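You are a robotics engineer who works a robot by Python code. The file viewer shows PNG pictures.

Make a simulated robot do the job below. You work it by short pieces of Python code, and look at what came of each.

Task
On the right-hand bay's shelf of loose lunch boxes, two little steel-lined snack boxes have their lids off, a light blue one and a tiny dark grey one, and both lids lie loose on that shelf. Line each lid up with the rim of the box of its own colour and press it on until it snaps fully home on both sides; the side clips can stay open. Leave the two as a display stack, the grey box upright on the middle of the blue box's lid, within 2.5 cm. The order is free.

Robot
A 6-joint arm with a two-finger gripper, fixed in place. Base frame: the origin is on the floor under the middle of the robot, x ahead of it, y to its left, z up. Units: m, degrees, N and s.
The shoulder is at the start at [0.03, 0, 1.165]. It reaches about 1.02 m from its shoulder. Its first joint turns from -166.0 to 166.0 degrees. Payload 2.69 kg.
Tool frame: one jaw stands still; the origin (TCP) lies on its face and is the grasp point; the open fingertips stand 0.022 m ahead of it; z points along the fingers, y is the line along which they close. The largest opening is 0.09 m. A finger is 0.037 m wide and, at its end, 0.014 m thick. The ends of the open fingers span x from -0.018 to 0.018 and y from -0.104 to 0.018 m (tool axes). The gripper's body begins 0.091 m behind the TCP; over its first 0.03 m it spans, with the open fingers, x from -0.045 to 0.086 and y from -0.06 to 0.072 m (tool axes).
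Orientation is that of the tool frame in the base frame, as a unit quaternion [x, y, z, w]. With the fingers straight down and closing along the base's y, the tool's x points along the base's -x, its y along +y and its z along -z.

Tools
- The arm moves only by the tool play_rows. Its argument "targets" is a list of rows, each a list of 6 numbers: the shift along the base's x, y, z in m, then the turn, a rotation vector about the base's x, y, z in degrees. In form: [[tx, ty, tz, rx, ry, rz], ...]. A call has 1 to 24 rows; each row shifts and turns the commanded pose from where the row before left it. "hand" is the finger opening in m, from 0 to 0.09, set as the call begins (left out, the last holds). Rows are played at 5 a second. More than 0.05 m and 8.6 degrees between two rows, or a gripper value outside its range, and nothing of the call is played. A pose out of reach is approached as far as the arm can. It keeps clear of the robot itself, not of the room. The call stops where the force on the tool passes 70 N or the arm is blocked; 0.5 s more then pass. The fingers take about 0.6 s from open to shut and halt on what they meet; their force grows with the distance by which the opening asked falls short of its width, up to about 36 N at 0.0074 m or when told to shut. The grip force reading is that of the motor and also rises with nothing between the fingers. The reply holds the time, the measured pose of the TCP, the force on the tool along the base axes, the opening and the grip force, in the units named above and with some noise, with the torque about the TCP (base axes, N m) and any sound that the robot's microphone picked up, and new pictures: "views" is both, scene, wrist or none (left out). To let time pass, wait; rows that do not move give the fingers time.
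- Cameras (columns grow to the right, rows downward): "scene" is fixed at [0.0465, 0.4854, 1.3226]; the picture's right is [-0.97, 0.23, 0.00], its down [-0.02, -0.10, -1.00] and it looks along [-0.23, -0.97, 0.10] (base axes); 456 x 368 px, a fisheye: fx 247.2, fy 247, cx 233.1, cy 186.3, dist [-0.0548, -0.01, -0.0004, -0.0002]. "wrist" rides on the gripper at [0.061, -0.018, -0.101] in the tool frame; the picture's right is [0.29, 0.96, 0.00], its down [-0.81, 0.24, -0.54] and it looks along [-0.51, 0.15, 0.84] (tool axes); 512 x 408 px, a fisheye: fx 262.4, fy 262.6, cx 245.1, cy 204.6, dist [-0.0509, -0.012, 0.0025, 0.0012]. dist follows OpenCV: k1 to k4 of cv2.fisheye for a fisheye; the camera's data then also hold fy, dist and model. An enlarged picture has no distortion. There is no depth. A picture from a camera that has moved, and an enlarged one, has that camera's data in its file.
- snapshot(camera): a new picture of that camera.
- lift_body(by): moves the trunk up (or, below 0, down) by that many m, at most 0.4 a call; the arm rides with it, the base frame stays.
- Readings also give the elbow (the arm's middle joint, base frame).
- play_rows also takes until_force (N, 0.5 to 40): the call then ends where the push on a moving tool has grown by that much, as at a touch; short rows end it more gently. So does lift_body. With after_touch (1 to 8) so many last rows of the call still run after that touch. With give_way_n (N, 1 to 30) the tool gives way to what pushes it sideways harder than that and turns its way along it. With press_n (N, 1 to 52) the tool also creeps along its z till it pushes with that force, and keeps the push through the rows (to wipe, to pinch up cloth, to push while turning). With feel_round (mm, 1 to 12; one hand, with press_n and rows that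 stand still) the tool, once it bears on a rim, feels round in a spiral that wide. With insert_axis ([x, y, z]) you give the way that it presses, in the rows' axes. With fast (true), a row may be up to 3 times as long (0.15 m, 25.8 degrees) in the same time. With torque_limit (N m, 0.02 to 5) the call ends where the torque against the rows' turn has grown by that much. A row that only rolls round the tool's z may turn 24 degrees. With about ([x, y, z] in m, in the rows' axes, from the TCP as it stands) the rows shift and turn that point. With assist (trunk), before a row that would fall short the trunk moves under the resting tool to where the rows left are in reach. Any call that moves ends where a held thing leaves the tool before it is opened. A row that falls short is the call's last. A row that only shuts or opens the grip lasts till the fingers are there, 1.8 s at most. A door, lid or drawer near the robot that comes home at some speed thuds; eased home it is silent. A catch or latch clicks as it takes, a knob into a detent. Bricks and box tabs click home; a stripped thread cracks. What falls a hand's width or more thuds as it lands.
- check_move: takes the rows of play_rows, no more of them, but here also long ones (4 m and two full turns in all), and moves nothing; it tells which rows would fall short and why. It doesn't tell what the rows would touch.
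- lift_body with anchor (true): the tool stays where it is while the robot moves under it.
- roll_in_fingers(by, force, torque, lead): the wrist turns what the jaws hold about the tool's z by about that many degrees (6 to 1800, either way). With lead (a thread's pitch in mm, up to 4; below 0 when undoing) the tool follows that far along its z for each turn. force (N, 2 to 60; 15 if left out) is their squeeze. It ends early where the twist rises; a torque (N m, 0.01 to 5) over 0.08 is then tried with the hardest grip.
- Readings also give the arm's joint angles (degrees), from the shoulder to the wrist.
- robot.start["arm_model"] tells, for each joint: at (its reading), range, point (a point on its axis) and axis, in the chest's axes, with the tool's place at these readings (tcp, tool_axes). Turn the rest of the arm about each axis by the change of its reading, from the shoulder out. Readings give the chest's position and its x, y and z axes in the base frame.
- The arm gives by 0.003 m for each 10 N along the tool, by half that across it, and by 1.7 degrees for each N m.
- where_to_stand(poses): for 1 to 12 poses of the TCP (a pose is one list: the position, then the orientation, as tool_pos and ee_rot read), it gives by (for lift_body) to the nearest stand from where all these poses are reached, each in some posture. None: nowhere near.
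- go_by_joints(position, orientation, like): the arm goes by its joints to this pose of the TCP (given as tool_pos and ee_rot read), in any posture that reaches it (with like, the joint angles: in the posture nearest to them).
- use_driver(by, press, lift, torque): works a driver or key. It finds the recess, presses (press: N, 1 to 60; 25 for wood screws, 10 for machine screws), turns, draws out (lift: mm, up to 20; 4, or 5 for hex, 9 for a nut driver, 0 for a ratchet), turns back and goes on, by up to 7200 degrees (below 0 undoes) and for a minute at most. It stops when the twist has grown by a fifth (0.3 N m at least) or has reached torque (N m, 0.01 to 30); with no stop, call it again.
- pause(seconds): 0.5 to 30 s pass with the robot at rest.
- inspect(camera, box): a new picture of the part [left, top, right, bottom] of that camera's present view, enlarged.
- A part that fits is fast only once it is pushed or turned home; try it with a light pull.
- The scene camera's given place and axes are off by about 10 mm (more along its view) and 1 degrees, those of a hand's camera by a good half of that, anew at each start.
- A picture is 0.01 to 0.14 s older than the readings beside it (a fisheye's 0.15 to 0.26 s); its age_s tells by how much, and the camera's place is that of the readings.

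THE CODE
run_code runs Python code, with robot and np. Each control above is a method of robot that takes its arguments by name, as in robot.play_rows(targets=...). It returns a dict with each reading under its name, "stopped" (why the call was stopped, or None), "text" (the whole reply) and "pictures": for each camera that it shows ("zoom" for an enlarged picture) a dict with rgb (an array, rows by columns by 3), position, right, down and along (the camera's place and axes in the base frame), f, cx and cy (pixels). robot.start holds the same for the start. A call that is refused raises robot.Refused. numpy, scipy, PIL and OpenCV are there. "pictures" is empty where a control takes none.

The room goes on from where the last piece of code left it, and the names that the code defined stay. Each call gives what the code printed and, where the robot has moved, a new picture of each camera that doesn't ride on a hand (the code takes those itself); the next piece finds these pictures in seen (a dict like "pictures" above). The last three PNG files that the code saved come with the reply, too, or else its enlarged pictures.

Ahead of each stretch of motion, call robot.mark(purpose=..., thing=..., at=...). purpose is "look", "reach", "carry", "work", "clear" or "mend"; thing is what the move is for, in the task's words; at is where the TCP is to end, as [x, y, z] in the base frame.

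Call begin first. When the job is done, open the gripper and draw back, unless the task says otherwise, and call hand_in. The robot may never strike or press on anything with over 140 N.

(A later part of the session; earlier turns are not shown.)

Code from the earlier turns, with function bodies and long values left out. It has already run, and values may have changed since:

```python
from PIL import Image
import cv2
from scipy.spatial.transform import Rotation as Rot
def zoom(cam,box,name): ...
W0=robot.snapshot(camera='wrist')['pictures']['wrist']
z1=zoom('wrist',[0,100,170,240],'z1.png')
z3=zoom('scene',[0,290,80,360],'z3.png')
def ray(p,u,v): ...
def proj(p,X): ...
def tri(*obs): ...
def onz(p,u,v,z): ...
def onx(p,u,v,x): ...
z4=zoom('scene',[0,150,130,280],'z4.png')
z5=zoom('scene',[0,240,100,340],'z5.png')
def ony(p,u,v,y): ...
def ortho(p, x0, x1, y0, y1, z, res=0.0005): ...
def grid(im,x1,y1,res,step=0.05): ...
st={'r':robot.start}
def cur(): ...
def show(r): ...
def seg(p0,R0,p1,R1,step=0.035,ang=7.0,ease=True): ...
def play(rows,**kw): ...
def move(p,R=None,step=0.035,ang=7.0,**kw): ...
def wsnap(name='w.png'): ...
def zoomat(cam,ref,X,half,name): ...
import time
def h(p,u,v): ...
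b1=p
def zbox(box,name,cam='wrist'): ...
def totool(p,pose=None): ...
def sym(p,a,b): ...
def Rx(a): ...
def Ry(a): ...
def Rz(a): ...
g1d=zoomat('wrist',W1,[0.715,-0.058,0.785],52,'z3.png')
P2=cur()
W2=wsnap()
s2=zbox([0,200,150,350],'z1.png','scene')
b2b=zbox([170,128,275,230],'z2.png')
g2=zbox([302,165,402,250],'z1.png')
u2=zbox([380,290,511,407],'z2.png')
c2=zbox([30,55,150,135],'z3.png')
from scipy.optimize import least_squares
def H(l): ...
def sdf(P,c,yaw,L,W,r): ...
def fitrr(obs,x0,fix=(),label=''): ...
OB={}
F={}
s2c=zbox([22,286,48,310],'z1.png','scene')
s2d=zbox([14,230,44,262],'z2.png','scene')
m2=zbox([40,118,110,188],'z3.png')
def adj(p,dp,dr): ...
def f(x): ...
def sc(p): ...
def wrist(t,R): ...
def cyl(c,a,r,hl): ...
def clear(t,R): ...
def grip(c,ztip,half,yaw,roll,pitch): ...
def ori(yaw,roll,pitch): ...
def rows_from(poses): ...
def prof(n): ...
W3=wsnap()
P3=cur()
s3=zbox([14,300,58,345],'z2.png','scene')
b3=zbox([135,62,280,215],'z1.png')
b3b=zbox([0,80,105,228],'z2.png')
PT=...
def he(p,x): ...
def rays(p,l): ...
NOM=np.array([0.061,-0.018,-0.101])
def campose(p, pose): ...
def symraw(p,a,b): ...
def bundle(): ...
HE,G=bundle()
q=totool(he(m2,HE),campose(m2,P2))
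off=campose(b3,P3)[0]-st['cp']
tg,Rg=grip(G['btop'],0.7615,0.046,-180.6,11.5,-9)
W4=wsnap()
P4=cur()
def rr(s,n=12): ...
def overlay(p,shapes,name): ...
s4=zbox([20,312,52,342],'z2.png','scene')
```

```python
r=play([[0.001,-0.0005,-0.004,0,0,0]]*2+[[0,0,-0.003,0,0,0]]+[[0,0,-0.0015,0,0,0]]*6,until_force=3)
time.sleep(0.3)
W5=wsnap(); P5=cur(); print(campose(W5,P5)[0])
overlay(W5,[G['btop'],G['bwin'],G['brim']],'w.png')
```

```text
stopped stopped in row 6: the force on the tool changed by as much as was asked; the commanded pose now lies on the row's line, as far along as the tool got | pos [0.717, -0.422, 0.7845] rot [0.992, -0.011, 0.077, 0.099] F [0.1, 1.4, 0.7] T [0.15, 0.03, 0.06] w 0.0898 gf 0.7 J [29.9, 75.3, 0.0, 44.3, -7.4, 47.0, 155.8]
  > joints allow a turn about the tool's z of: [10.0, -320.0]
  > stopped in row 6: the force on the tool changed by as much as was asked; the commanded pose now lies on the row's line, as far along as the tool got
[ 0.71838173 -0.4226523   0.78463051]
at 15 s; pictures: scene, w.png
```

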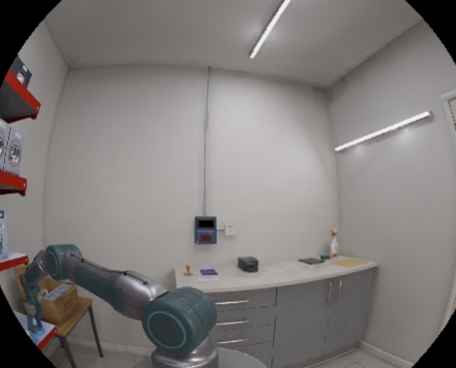

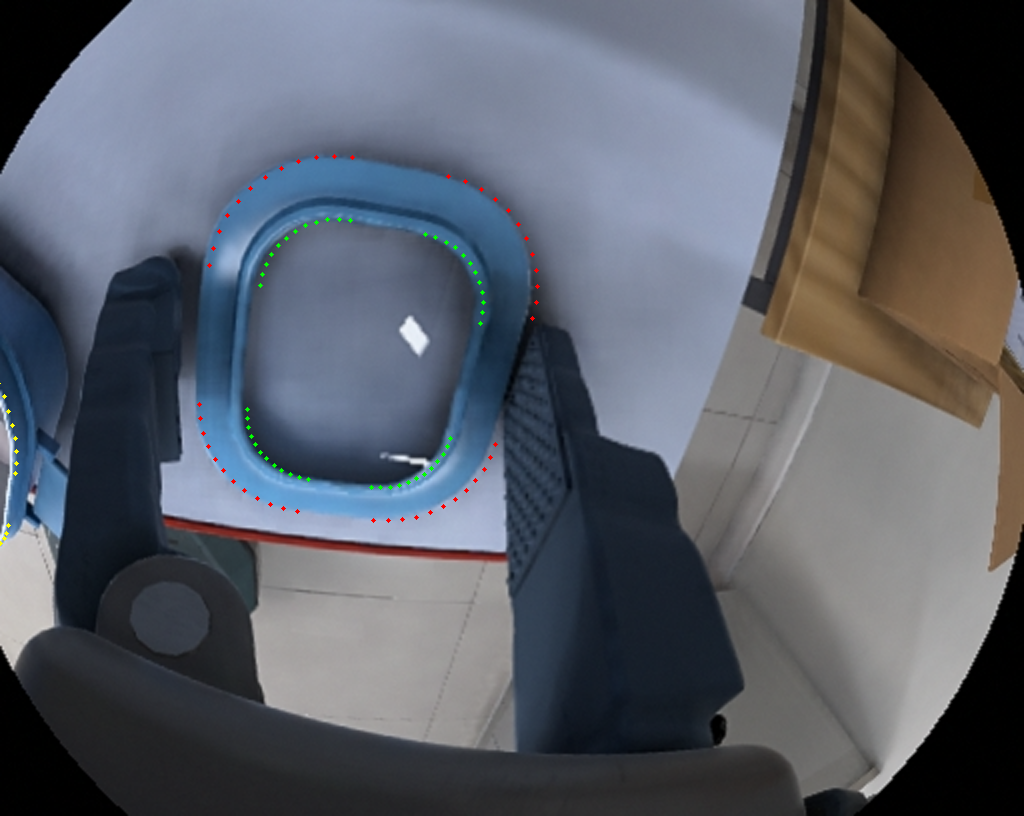

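```python
def hh(p,u,v): return h(he(p,HE),u,v)
corner=onz(*hh(c2,335,637),0.759); print('corner',corner,'edge',onz(he(W5,HE),165,270,0.759),onz(he(W3,HE),175,221,0.759))
bc=G['brim'][:2]; ck=tri(hh(b2b,222,168),hh(b1,440,418))[0]; print(ck)
c2t=campose(W2,P2); c3t=campose(W3,P3); c4t=campose(W4,P4)
pts=[(corner,h(s2c,813,727)),
 (tri(hh(c2,786,550),hh(b1,767,232))[0],h(s2,403,597)),
 (tri(hh(c2,921,523),(he(z1,HE),343,122))[0],h(s2,373,848)),
 (G['bwin'][:3],(z3,191,144)),
 (np.r_[2*bc-ck[:2],ck[2]],(z3,13,255)),
 (c2t[0]+c2t[1].apply([0.018,0.002,0.022]),h(s2c,360,688)),
 (c3t[0]+c3t[1].apply([0.0,0.0,0.022]),h(s3,472,165)),
 (c4t[0]+c4t[1].apply([0.0,0.0,0.022]),h(s4,513,132))]
def f(x):
    res=[]
    for X,(p,u,v) in pts:
        o,d=ray(adj(p,x[:3],x[3:]),u,v); res+=list(np.cross(X-o,d)/np.linalg.norm(X-o)/0.002)
    return np.r_[res,x[:3]/0.012,x[3:]/1.0]
s=least_squares(f,np.zeros(6),loss='soft_l1');SC=s.x;print(SC.round(4),f(SC).round(1))
y=corner[1]
print(ony(sc(z5),212,42,y),ony(sc(z4),194,285,y),ony(sc(z4),193,299,y),ony(sc(z5),238,158,y))
j=onz(he(W0,HE),712/2,410/2,0.759); print('joint',j,ony(*hh(u2,975,270),j[1]))
s5=zbox([0,245,45,290],'z1.png','scene')
w,a,fa,D=wrist(*campose(W5,P5)); zt=P5[1].apply([0,0,1]); print(w,a)
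im=cv2.resize(s5['rgb'],None,fx=2,fy=2,interpolation=cv2.INTER_CUBIC)
for P,c in ((cyl(w,a,0.038,0.052)[np.r_[0:48,288:336]],(255,255,0)),(cyl(w+0.06*zt,zt,0.048,0.025)[np.r_[0:48,288:336]],(0,255,0))):
    for u,v in proj(sc(s5),P): cv2.circle(im,(int(2*u+1),int(2*v+1)),2,c,-1)
Image.fromarray(im).save('z1.png')
```

```text
corner [ 0.6524 -0.499   0.759 ] edge [ 0.6549 -0.3811  0.759 ] [ 0.6543 -0.3718  0.759 ]
[ 0.6585 -0.3032  0.7954]
[-0.0008 -0.013   0.0001 -0.9098  0.1213 -1.1961] [-0.1  0.2 -0.5  0.1 -0.2  0.3  0.3  0.2  0.  -0.2 -0.6  0.7  0.4  0.5
 -0.1  0.1 -0.   0.2 -0.3 -0.1 -0.2 -0.1  0.  -0.2 -0.1 -1.1  0.  -0.9
  0.1 -1.2]
[ 0.7502 -0.499   1.0968] [ 0.7499 -0.499   1.0981] [ 0.7483 -0.499   1.0676] [ 0.6522 -0.499   0.7578]
joint [0.6482 0.3865 0.759 ] [0.7494 0.3865 1.0657]
[ 0.68253826 -0.37549811  1.0151424 ] [ 0.43849147  0.89145347 -0.11417507]
at 15 s; pictures: z1.png
```

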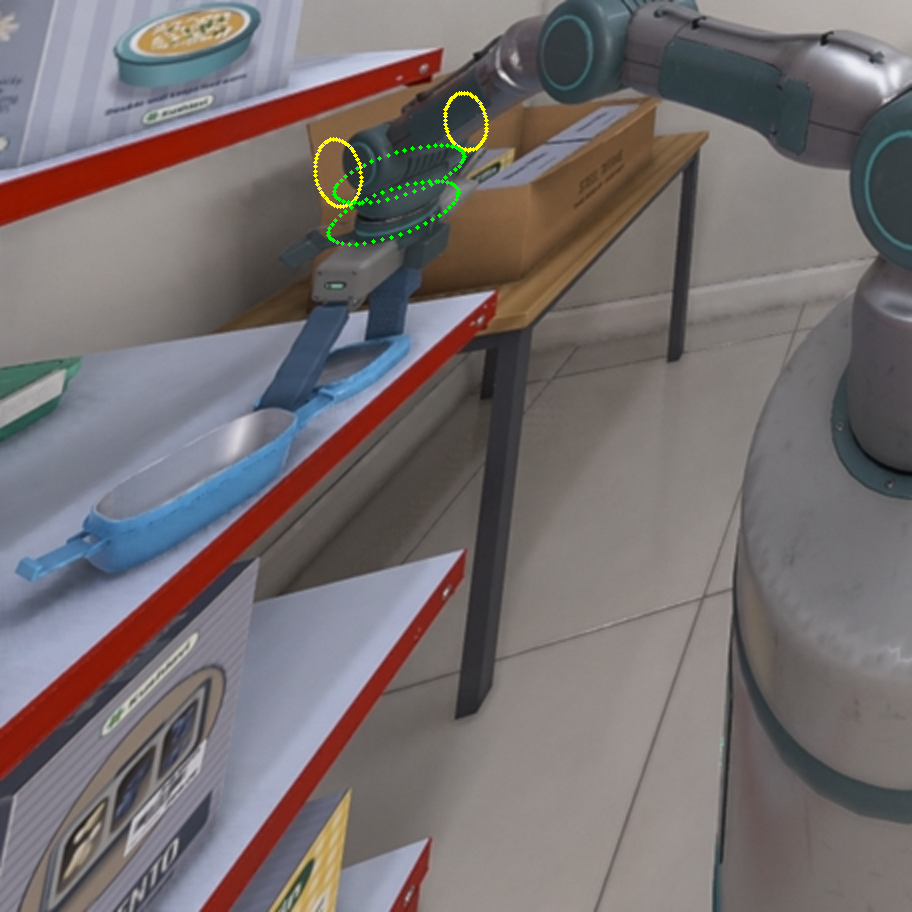

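```python
EX,EZ=0.748,1.065
SH=np.array([0.03,0,1.165])
w,a,fa,D=wrist(*campose(W2,P2)); zt=P2[1].apply([0,0,1])
im=cv2.resize(s2d['rgb'],None,fx=2,fy=2,interpolation=cv2.INTER_CUBIC)
for P,c in ((cyl(w,a,0.036,0.042)[np.r_[0:48,288:336]],(255,255,0)),(cyl(w+0.05*zt,zt,0.043,0.015)[np.r_[0:48,288:336]],(0,255,0))):
    for u,v in proj(sc(s2d),P): cv2.circle(im,(int(2*u+1),int(2*v+1)),2,c,-1)
Image.fromarray(im).save('z1.png')
SH=np.array([0.03,0,st['r']['chest position'][2]]); print(SH)
def clear(t,R):
    w,a,fa,D=wrist(t,R); zt=R.apply([0,0,1])
    P=np.r_[cyl(w,a,0.036,0.042),cyl(w+0.05*zt,zt,0.043,0.015)]
    dx=EX-P[:,0];dz=EZ-P[:,2]
    return round(float(np.where((dx>0)&(dz>0),np.hypot(dx,dz),np.maximum(dx,dz)).min()),4),round(float(D),3)
for roll in (8,9,10,11.5):
    print(roll,[clear(*grip(G['brim'],0.808,0.0425,-118,roll,-p))[0] for p in (7,9,11)])
```

```text
[0.03   0.     1.1032]
8 [0.0034, 0.0069, 0.0104]
9 [0.0073, 0.0107, 0.0142]
10 [0.0111, 0.0146, 0.018]
11.5 [0.0169, 0.0203, 0.0237]
at 15 s; pictures: z1.png
```

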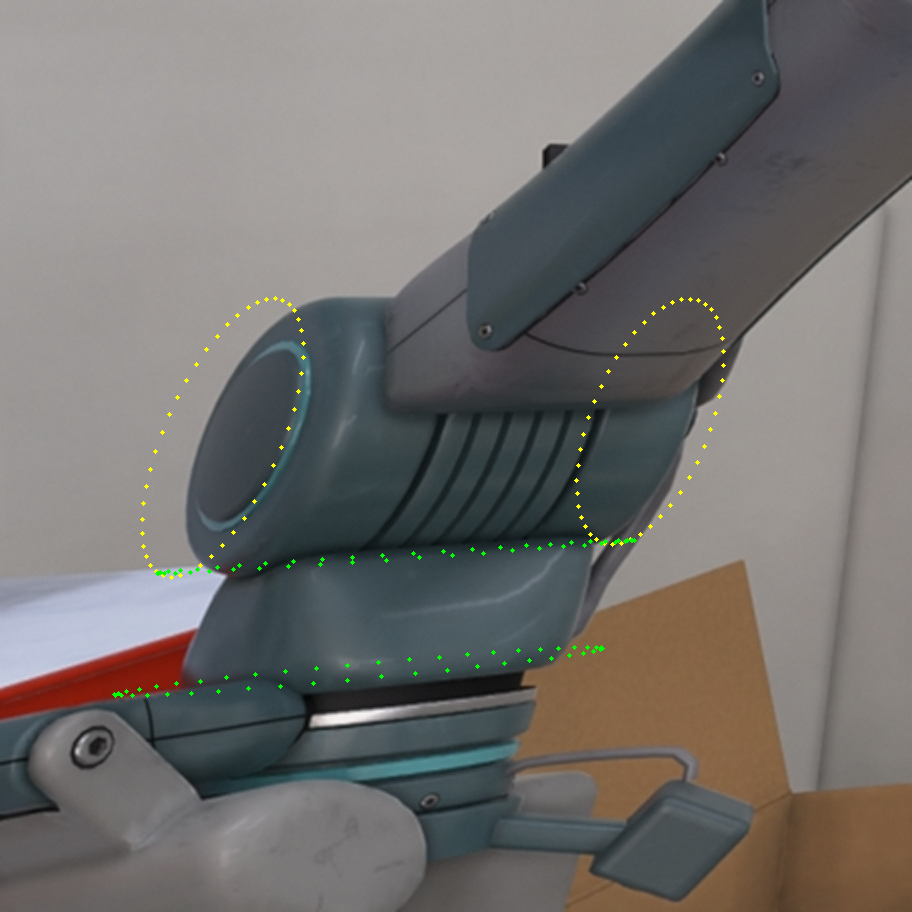

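```python
def rel(d,rv=(0,0,0),n=1): return [list(map(float,np.r_[d,rv]/n))]*n
tg,Rg=grip(G['btop'],0.7620,0.0440,-180.6,9,-9)
d=tg-campose(W5,P5)[0]; rv=(Rg*ori(-180.6,11.5,-9).inv()).as_rotvec(degrees=True); print(d,rv)
r=play(rel(d,rv,2))
r=play([[0]*6]*1,hand=0.076)
time.sleep(0.3)
W6=wsnap(); P6=cur(); print(campose(W6,P6)[0])
overlay(W6,[G['btop'],G['bwin'],G['brim']],'w.png')
b6=zbox([85,70,280,270],'z1.png')
```

```text
[-0.00067782  0.00015791 -0.00214442] [ 2.46908546 -0.02585715  0.39108616]
stopped None | pos [0.7177, -0.4225, 0.7844] rot [0.994, -0.013, 0.076, 0.08] F [-0.7, 0.3, 3.4] T [0.03, 0.01, -0.02] w 0.0898 gf 0.0 J [30.5, 76.6, 0.0, 41.4, -4.7, 49.8, 153.7]
  > joints allow a turn about the tool's z of: [20.0, -320.0]
stopped None | pos [0.7177, -0.4225, 0.7844] rot [0.994, -0.009, 0.076, 0.078] F [-0.1, 0.9, 3.0] T [0.01, 0.04, -0.03] w 0.0821 gf 31.2 J [30.6, 76.7, 0.0, 41.2, -4.5, 49.9, 153.1]
  > mean force: [-0.45, 0.04, 2.78]
  > joints allow a turn about the tool's z of: [20.0, -320.0]
[ 0.71819753 -0.42260985  0.78366014]
at 17 s; pictures: scene, w.png, z1.png
```

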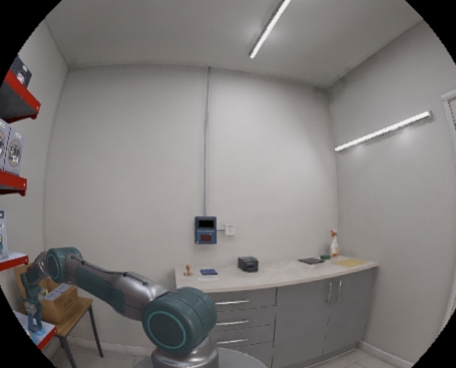

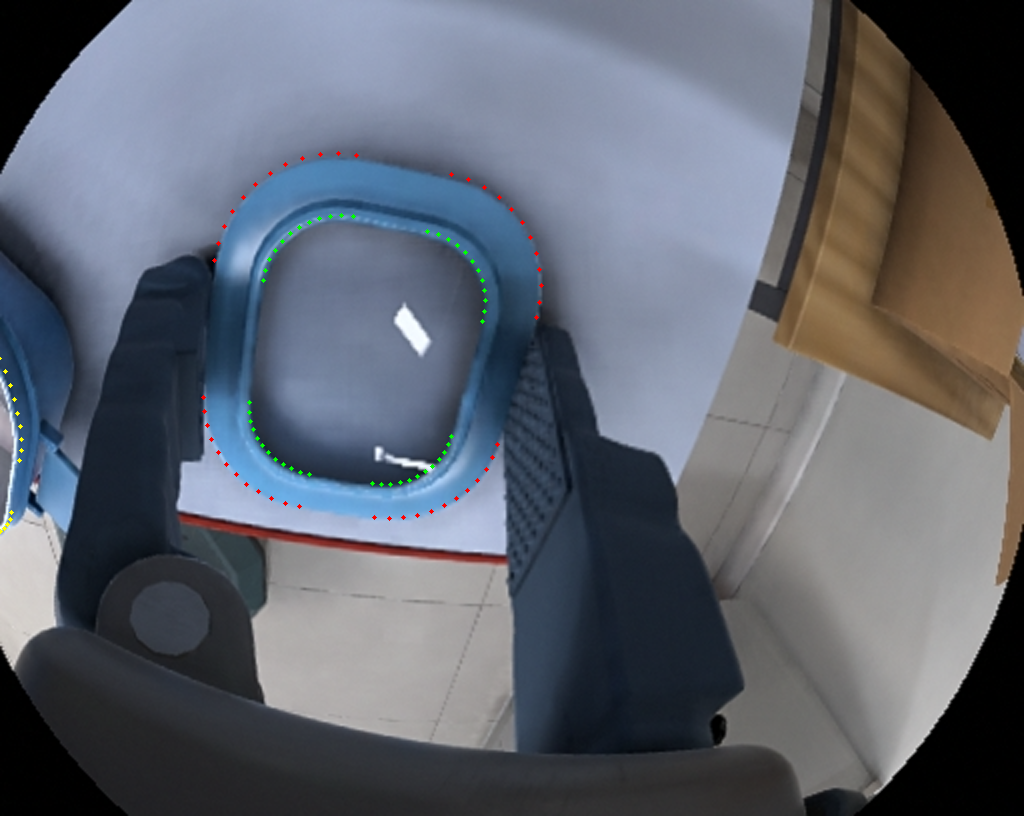

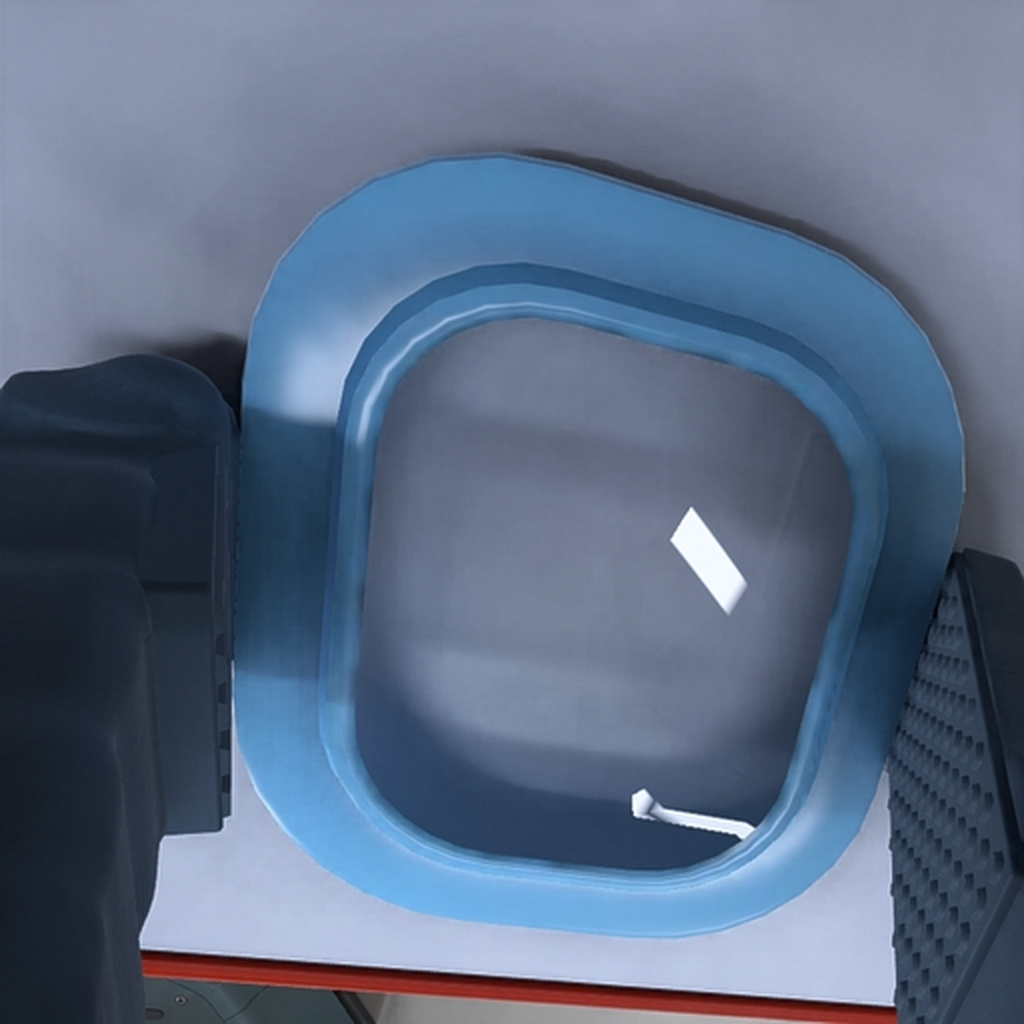

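```python
def to_R(p): return Rot.from_matrix(np.array([p['right'],p['down'],p['along']]).T)
LT=H([(500,155),(440,160),(380,179),(325,212),(283,258),(254,316),(243,390),(238,560),(233,690),(240,750),(262,800),(295,845),(360,893),(450,918),(560,929),(680,937),(760,917),(830,868),(877,797),(957,535),(964,440),(938,355),(870,277),(790,232),(680,199),(570,165)])
LW=H([(540,318),(470,328),(415,362),(382,420),(372,500),(364,620),(356,720),(372,780),(412,827),(480,853),(570,864),(660,870),(725,853),(772,812),(797,740),(822,630),(850,530),(847,470),(815,415),(760,373),(690,352),(610,331)])
l6=fitrr([(he(b6,HE),LT)],G['btop'],fix=('L','W','r'),label='held'); fitrr([(he(b6,HE),LW)],G['bwin'],fix=('L','W','r'),label='held')
t6=campose(W6,P6)[0]; R6=ori(-180.6,9,-9)
st['cp']=t6+[0,0,-0.001]; st['cR']=R6
dyaw=G['brim'][3]-l6[3]
Rp=Rz(dyaw)*R6
tp=np.r_[G['brim'][:2],0]+Rz(dyaw).apply(t6-np.r_[l6[:2],0])+[0,0,0.050]
mid=tp-0.04*np.array([0.47,0.883,0])
up=t6+[-0.016,0.003,0.047]
robot.mark(purpose='carry',thing='light blue lid',at=list(map(float,tp-[0,0,0.015])))
p0=st['cp'].copy()
poses=[(p0+np.array(d),R6) for d in ([0,0,0.004],[-0.002,0,0.012],[-0.006,0,0.024],[-0.011,0.001,0.037])]+[(up,R6)]
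poses+=[(up+(mid-up)*s,Rz(dyaw*s)*R6) for s in prof(11)]
print([clear(*q)[0] for q in poses],clear(tp,Rp))
r=play(rows_from(poses))
time.sleep(0.5)
W7=wsnap(); P7=cur(); print(campose(W7,P7)[0],st['cp'])
overlay(W7,[G['brim']],'w.png')
b7=zbox([85,70,280,270],'z1.png')
b7b=zbox([100,5,290,195],'z2.png')
```

```text
held {'x': 0.7203, 'y': -0.3826, 'z': 0.7693, 'yaw': -0.7841, 'L': 0.0964, 'W': 0.0822, 'r': 0.0298} rms mm 0.15
held {'x': 0.7199, 'y': -0.3825, 'z': 0.7731, 'yaw': -0.1896, 'L': 0.0679, 'W': 0.0536, 'r': 0.0181} rms mm 0.16
[0.0329, 0.0293, 0.0265, 0.0271, 0.0305, 0.0316, 0.0336, 0.0349, 0.0357, 0.036, 0.0357, 0.0348, 0.0332, 0.0311, 0.0284, 0.0269] (0.0092, 0.716)
stopped None | pos [0.7188, -0.3032, 0.8332] rot [0.855, 0.507, 0.107, 0.025] F [-0.1, -0.3, -0.3] T [-0.03, 0.03, 0.0] w 0.0821 gf 31.5 J [26.5, 63.1, 0.0, 61.9, 12.1, 46.2, 84.4]
  > joints allow a turn about the tool's z of: [80.0, -250.0]
[ 0.71909598 -0.30478919  0.83574725] [ 0.71821274 -0.30224919  0.83366014]
at 20 s; pictures: scene, w.png, z1.png, z2.png
```

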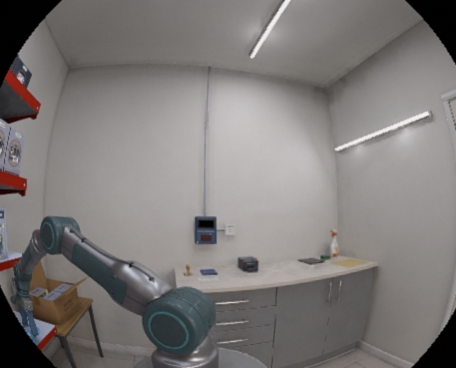

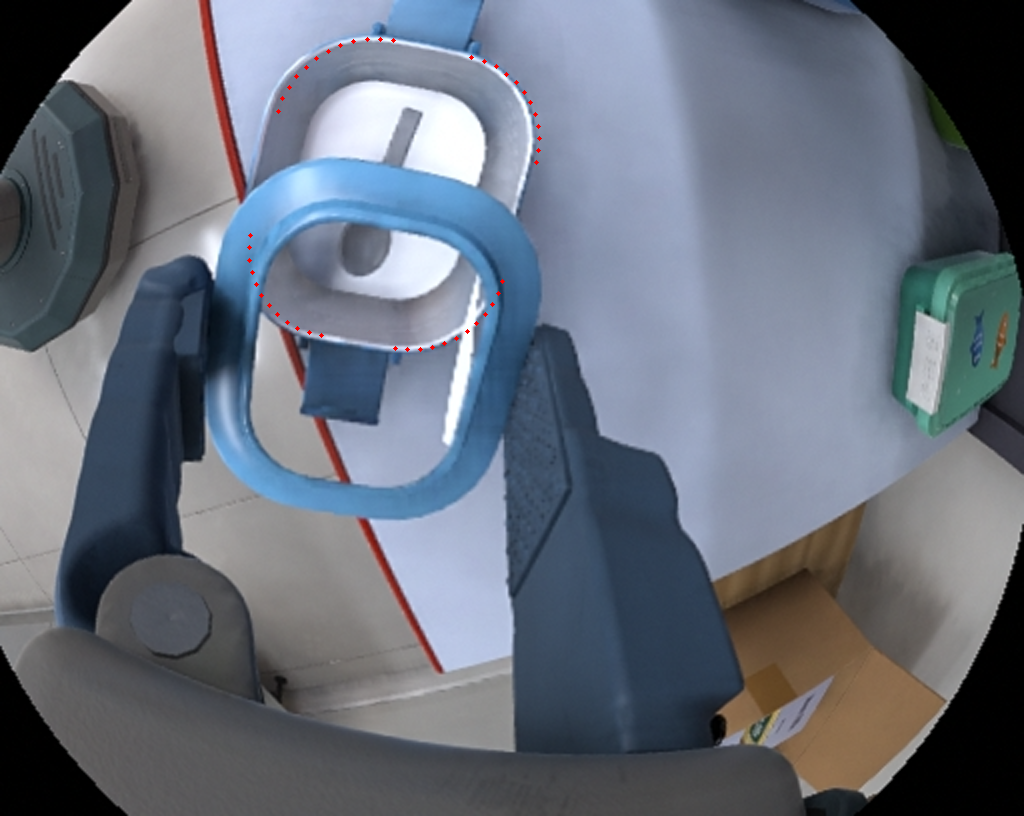

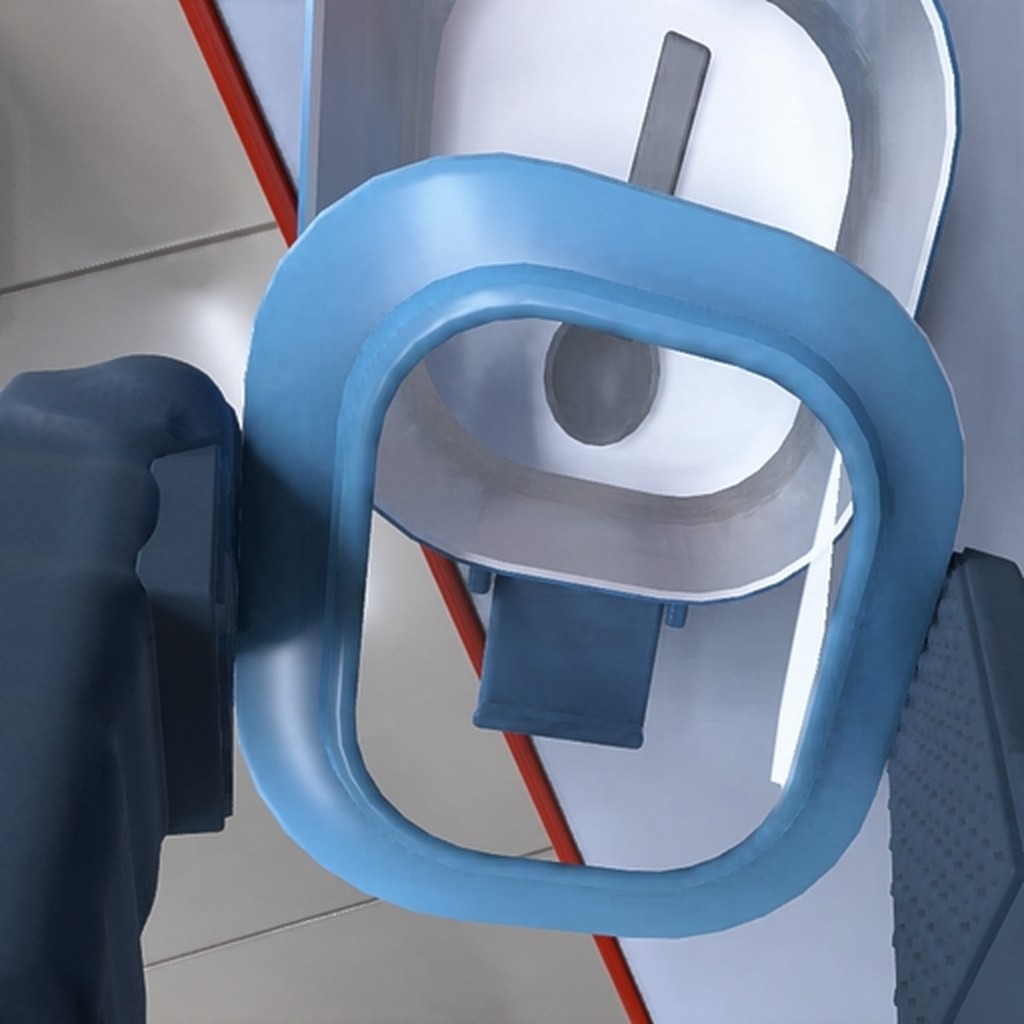

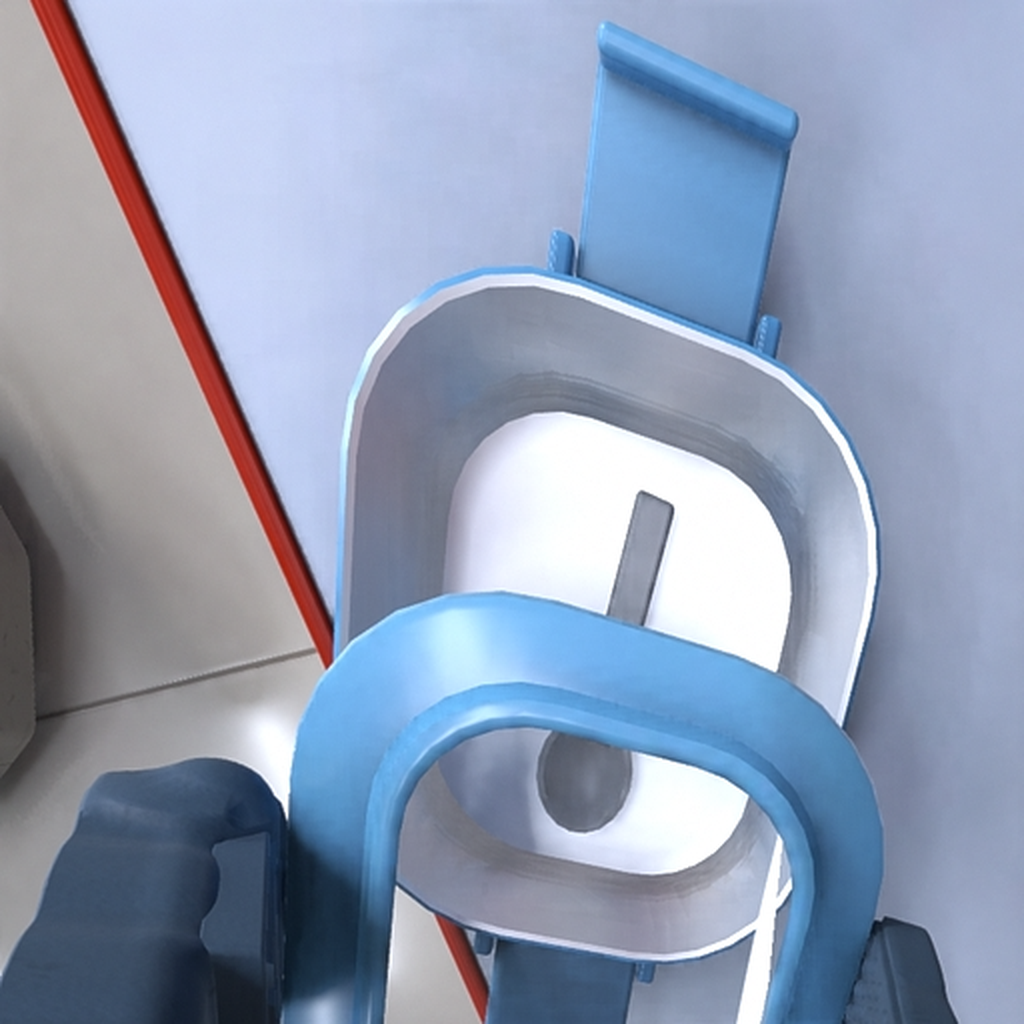

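```python
RM=H([(550,275),(490,274),(440,291),(400,324),(370,365),(352,410),(346,470),(342,560),(340,630),(620,298),(700,327),(780,365),(822,406),(852,457),(873,520),(876,580),(860,660),(846,718),(400,885),(440,915),(500,936),(580,950),(660,960),(720,950),(755,930)])
o7=[(he(b7b,HE),RM),(he(b7,HE),H([(378,510),(420,542),(480,567),(580,586),(690,602),(750,595),(800,570)]))]
rim7=fitrr(o7,G['brim'],fix=('z',),label='rim z fixed'); fitrr(o7,G['brim'],fix=('L','W','r'),label='rim size fixed')
x0=l6.copy(); x0[:4]=[0.684,-0.283,0.82,62]
l7=fitrr([(he(b7,HE),LT)],x0,fix=('L','W','r'),label='lid')
x0=G['bwin'].copy(); x0[:4]=[0.684,-0.283,0.82,62]; fitrr([(he(b7,HE),LW)],x0,fix=('L','W','r'),label='win')
print((to_R(b7)*to_R(b6).inv()).as_rotvec(degrees=True))
a=[onz(*hh(b7b,*q),0.795) for q in ((606,36),(790,126))]+[onz(*hh(b7,*q),0.795) for q in ((480,720),(636,741))]; print(a,np.mean(a,0),np.degrees(np.arctan2(*((a[0]+a[1]-a[2]-a[3])[[1,0]]))))
print(tri(hh(b7,480,720),hh(b2b,222,168)),tri(hh(b7,636,741),hh(b2b,85,338)))
s7=zbox([18,312,48,342],'z2.png','scene')
```

```text
rim z fixed {'x': 0.7004, 'y': -0.2461, 'z': 0.7997, 'yaw': 62.6197, 'L': 0.0902, 'W': 0.0757, 'r': 0.0273} rms mm 0.17
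rim size fixed {'x': 0.7004, 'y': -0.2461, 'z': 0.8027, 'yaw': 62.55, 'L': 0.088, 'W': 0.0739, 'r': 0.0259} rms mm 0.2
lid {'x': 0.6845, 'y': -0.2842, 'z': 0.8214, 'yaw': 61.6333, 'L': 0.0964, 'W': 0.0822, 'r': 0.0298} rms mm 0.17
win {'x': 0.6843, 'y': -0.2846, 'z': 0.8251, 'yaw': 62.2262, 'L': 0.0679, 'W': 0.0536, 'r': 0.0181} rms mm 0.16
[ 0.30710752 -0.17340687 62.44377434]
[array([ 0.7225, -0.1778,  0.795 ]), array([ 0.7435, -0.189 ,  0.795 ]), array([ 0.6569, -0.3035,  0.795 ]), array([ 0.6781, -0.3144,  0.795 ])] [ 0.70025  -0.246175  0.795   ] 62.44874806504171
(array([ 0.6576, -0.303 ,  0.7968]), [0.0003, 0.0003]) (array([ 0.6788, -0.3136,  0.7975]), [0.0005, 0.0005])
at 20 s; pictures: z2.png
```

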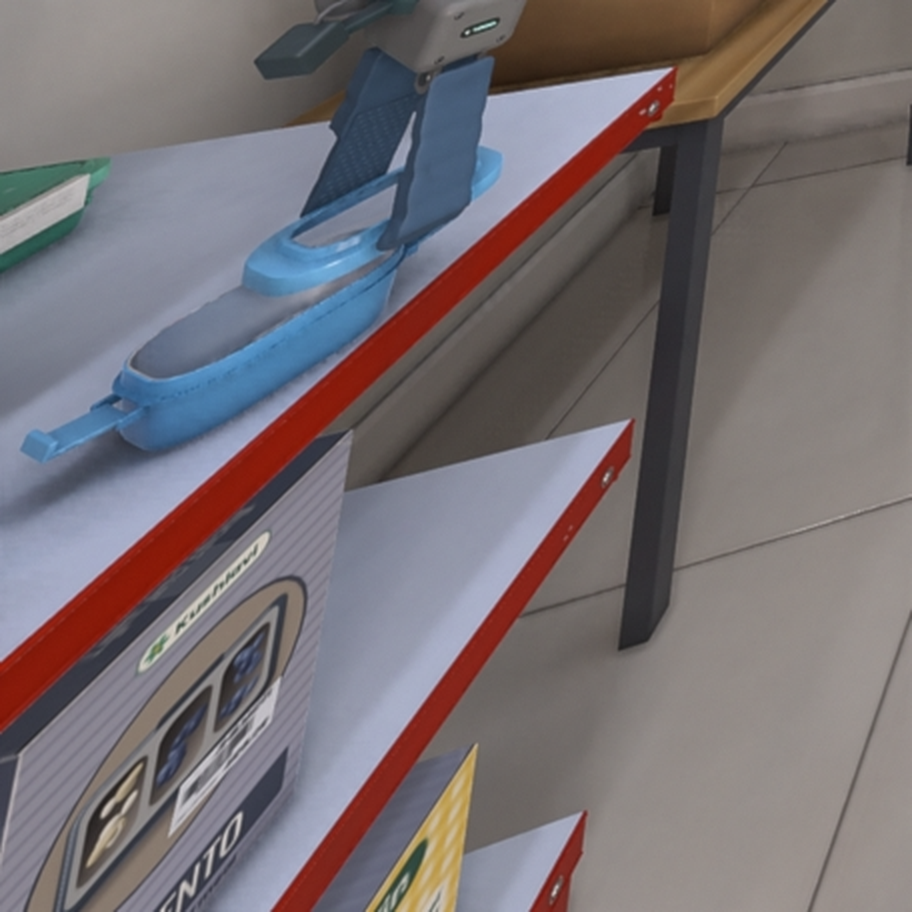

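```python
t7=campose(W7,P7)[0]
lc=np.array([0.6844,-0.2844,0.8214]); dR=Rot.from_rotvec([-0.25,0.1,0.6],degrees=True)
newt=np.array([0.7004,-0.2461,0.8180])+dR.apply(t7-lc)
r=move(st['cp']+newt-t7,dR*st['cR'],step=0.012)
time.sleep(0.5)
W8=wsnap(); P8=cur(); print(campose(W8,P8)[0]-t7,P8[0]-P7[0],newt-t7)
b8=zbox([85,70,280,270],'z1.png')
b8b=zbox([100,5,290,195],'z2.png')
s8=zbox([18,312,48,342],'z3.png','scene')
```

```text
stopped None | pos [0.7332, -0.2632, 0.8312] rot [0.851, 0.514, 0.103, 0.026] F [0.1, -0.3, -0.5] T [0.0, -0.02, -0.01] w 0.0821 gf 32.1 J [23.0, 63.2, 0.0, 62.3, 10.9, 45.4, 87.6]
  > joints allow a turn about the tool's z of: [80.0, -260.0]
[ 0.01450829  0.04054612 -0.00472979] [ 0.0144  0.04   -0.002 ] [ 0.01623635  0.03872724 -0.00337273]
at 22 s; pictures: scene, z1.png, z2.png, z3.png
```

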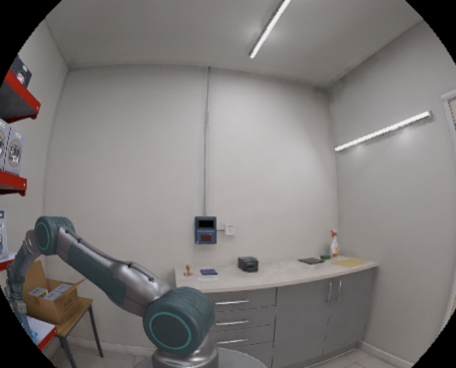

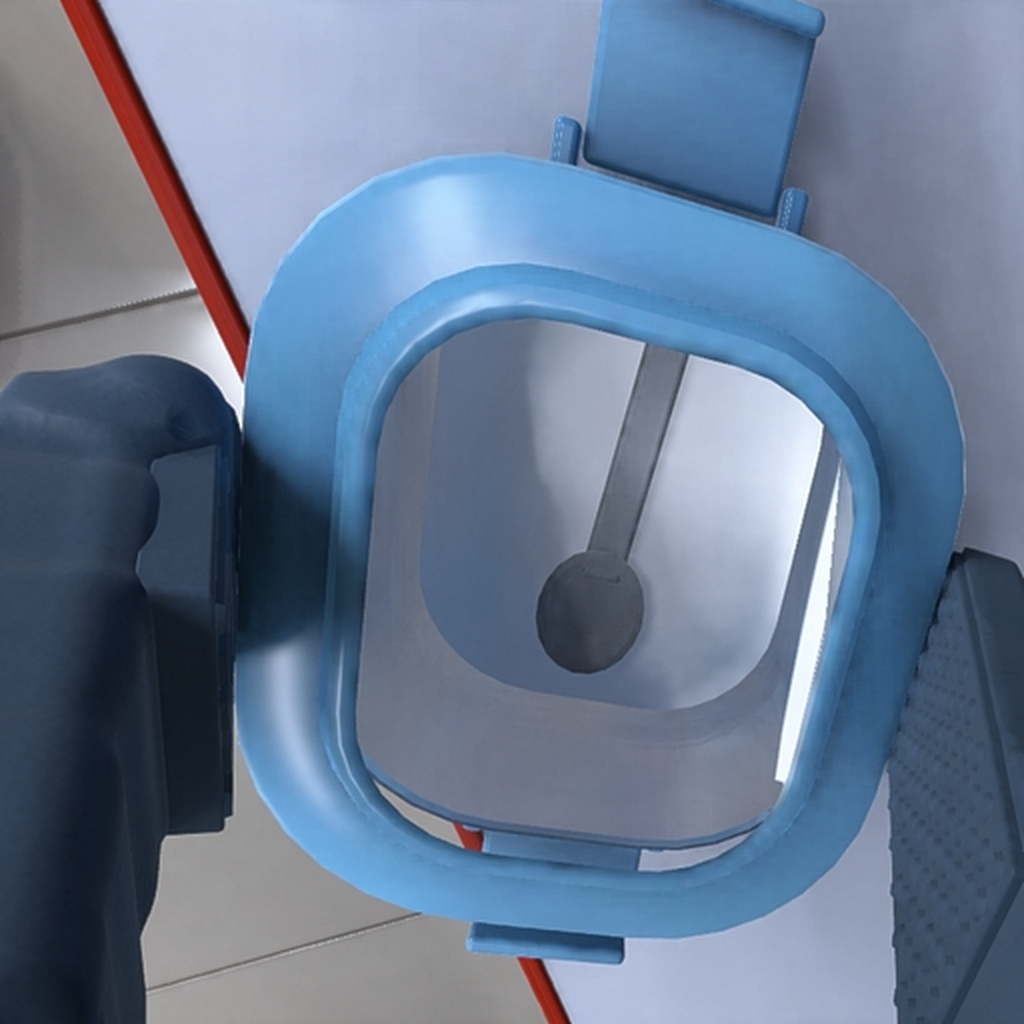

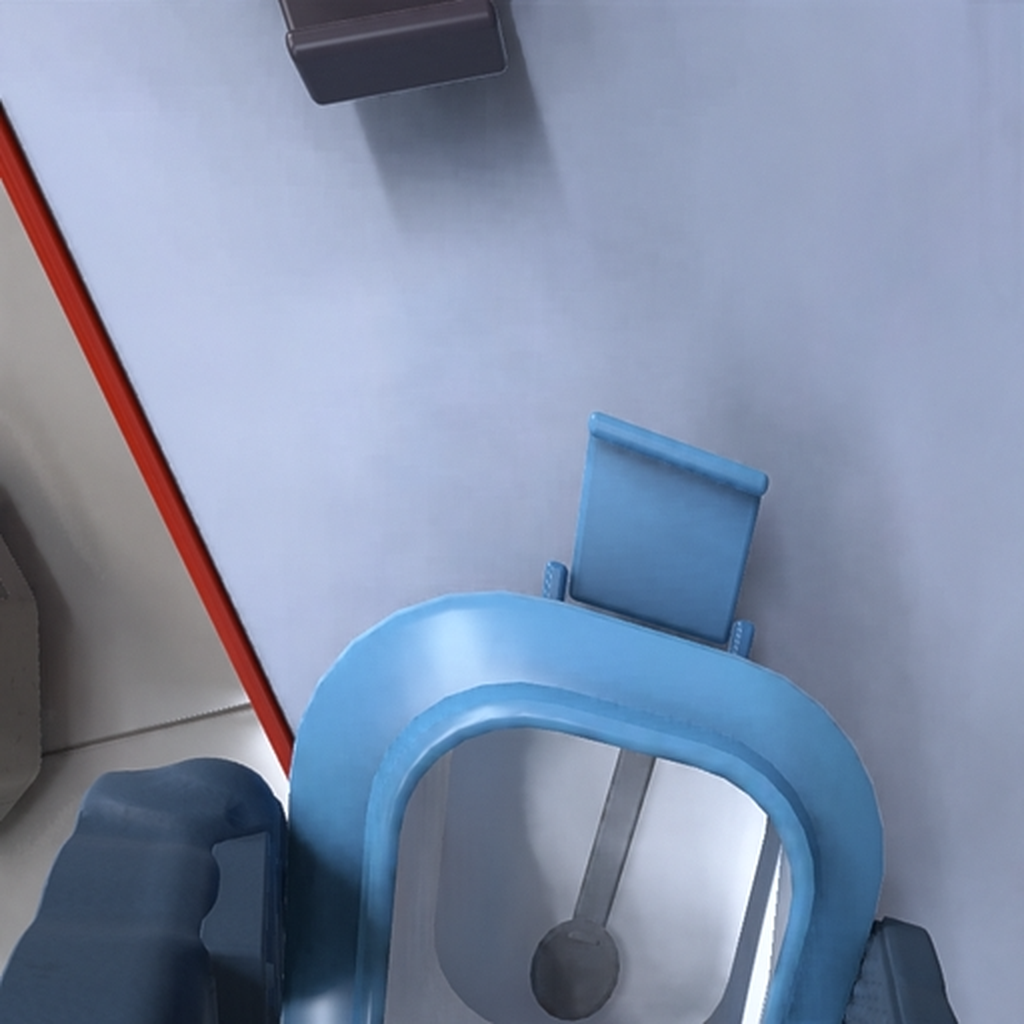

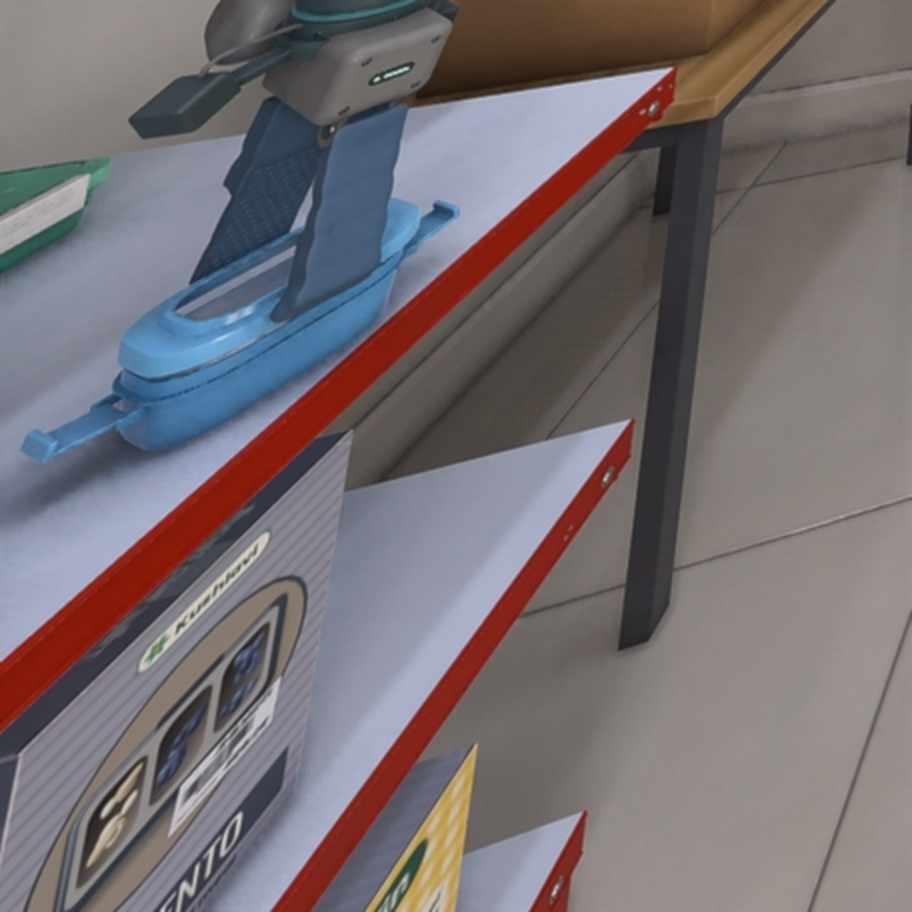

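```python
def quad(obs,z):
    a=np.array([ray(*o)[0]+ray(*o)[1]*(z-ray(*o)[0][2])/ray(*o)[1][2] for o in obs]); d=(a[0]+a[1]-a[2]-a[3])/2
    return a.mean(0).round(4),np.degrees(np.arctan2(d[1],d[0])).round(2),np.linalg.norm(d).round(4)
q7=[hh(b7b,606,36),hh(b7b,790,126),hh(b7,480,720),hh(b7,636,741)]
q8=[hh(b8b,597,422),hh(b8b,761,485),hh(b8,473,944),hh(b8,618,957)]
for z in (0.793,0.795,0.797,0.799): print(quad(q7,z),quad(q8,z))
x0=l7.copy(); x0[:2]=[0.70,-0.246]
l8=fitrr([(he(b8,HE),LT)],x0,fix=('L','W','r'),label='lid')
x0=G['bwin'].copy(); x0[:4]=l8[:4]; fitrr([(he(b8,HE),LW)],x0,fix=('L','W','r'),label='win')
print((to_R(b8)*to_R(b6).inv()).apply([0,0,1]))
```

```text
(array([ 0.7002, -0.2462,  0.793 ]), np.float64(62.43), np.float64(0.1435)) (array([ 0.6993, -0.2444,  0.793 ]), np.float64(62.73), np.float64(0.143))
(array([ 0.7003, -0.2462,  0.795 ]), np.float64(62.43), np.float64(0.1416)) (array([ 0.6996, -0.2438,  0.795 ]), np.float64(62.73), np.float64(0.141))
(array([ 0.7003, -0.2461,  0.797 ]), np.float64(62.43), np.float64(0.1397)) (array([ 0.6998, -0.2432,  0.797 ]), np.float64(62.73), np.float64(0.1391))
(array([ 0.7003, -0.2461,  0.799 ]), np.float64(62.43), np.float64(0.1378)) (array([ 0.7001, -0.2427,  0.799 ]), np.float64(62.73), np.float64(0.1371))
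lid {'x': 0.6987, 'y': -0.2445, 'z': 0.817, 'yaw': 62.5875, 'L': 0.0964, 'W': 0.0822, 'r': 0.0298} rms mm 0.16
win {'x': 0.6985, 'y': -0.2447, 'z': 0.8207, 'yaw': 63.1987, 'L': 0.0679, 'W': 0.0536, 'r': 0.0181} rms mm 0.18
[0.00565287 0.00188184 0.99998225]
at 22 s; pictures: none, as the robot has not moved
```

```python
r=play([[0.001,0.0007,-0.002,0,0,0]]+[[0,0,-0.002,0,0,0]]*8,until_force=8)
time.sleep(0.4)
W9=wsnap(); P9=cur(); print(campose(W9,P9)[0])
b9=zbox([85,70,280,270],'z1.png')
s9=zbox([18,312,48,342],'z3.png','scene')
```

```text
stopped stopped in row 9: the force on the tool changed by as much as was asked; the commanded pose now lies on the row's line, as far along as the tool got | pos [0.7354, -0.2626, 0.8179] rot [0.851, 0.514, 0.102, 0.026] F [0.3, -1.0, 2.1] T [0.04, 0.05, 0.05] w 0.0821 gf 31.3 J [22.9, 64.7, 0.0, 61.3, 11.0, 44.9, 87.6]
  > joints allow a turn about the tool's z of: [80.0, -260.0]
  > stopped in row 9: the force on the tool changed by as much as was asked; the commanded pose now lies on the row's line, as far along as the tool got
[ 0.73622247 -0.26465156  0.81826056]
at 24 s; pictures: scene, w.png, z1.png, z3.png
```

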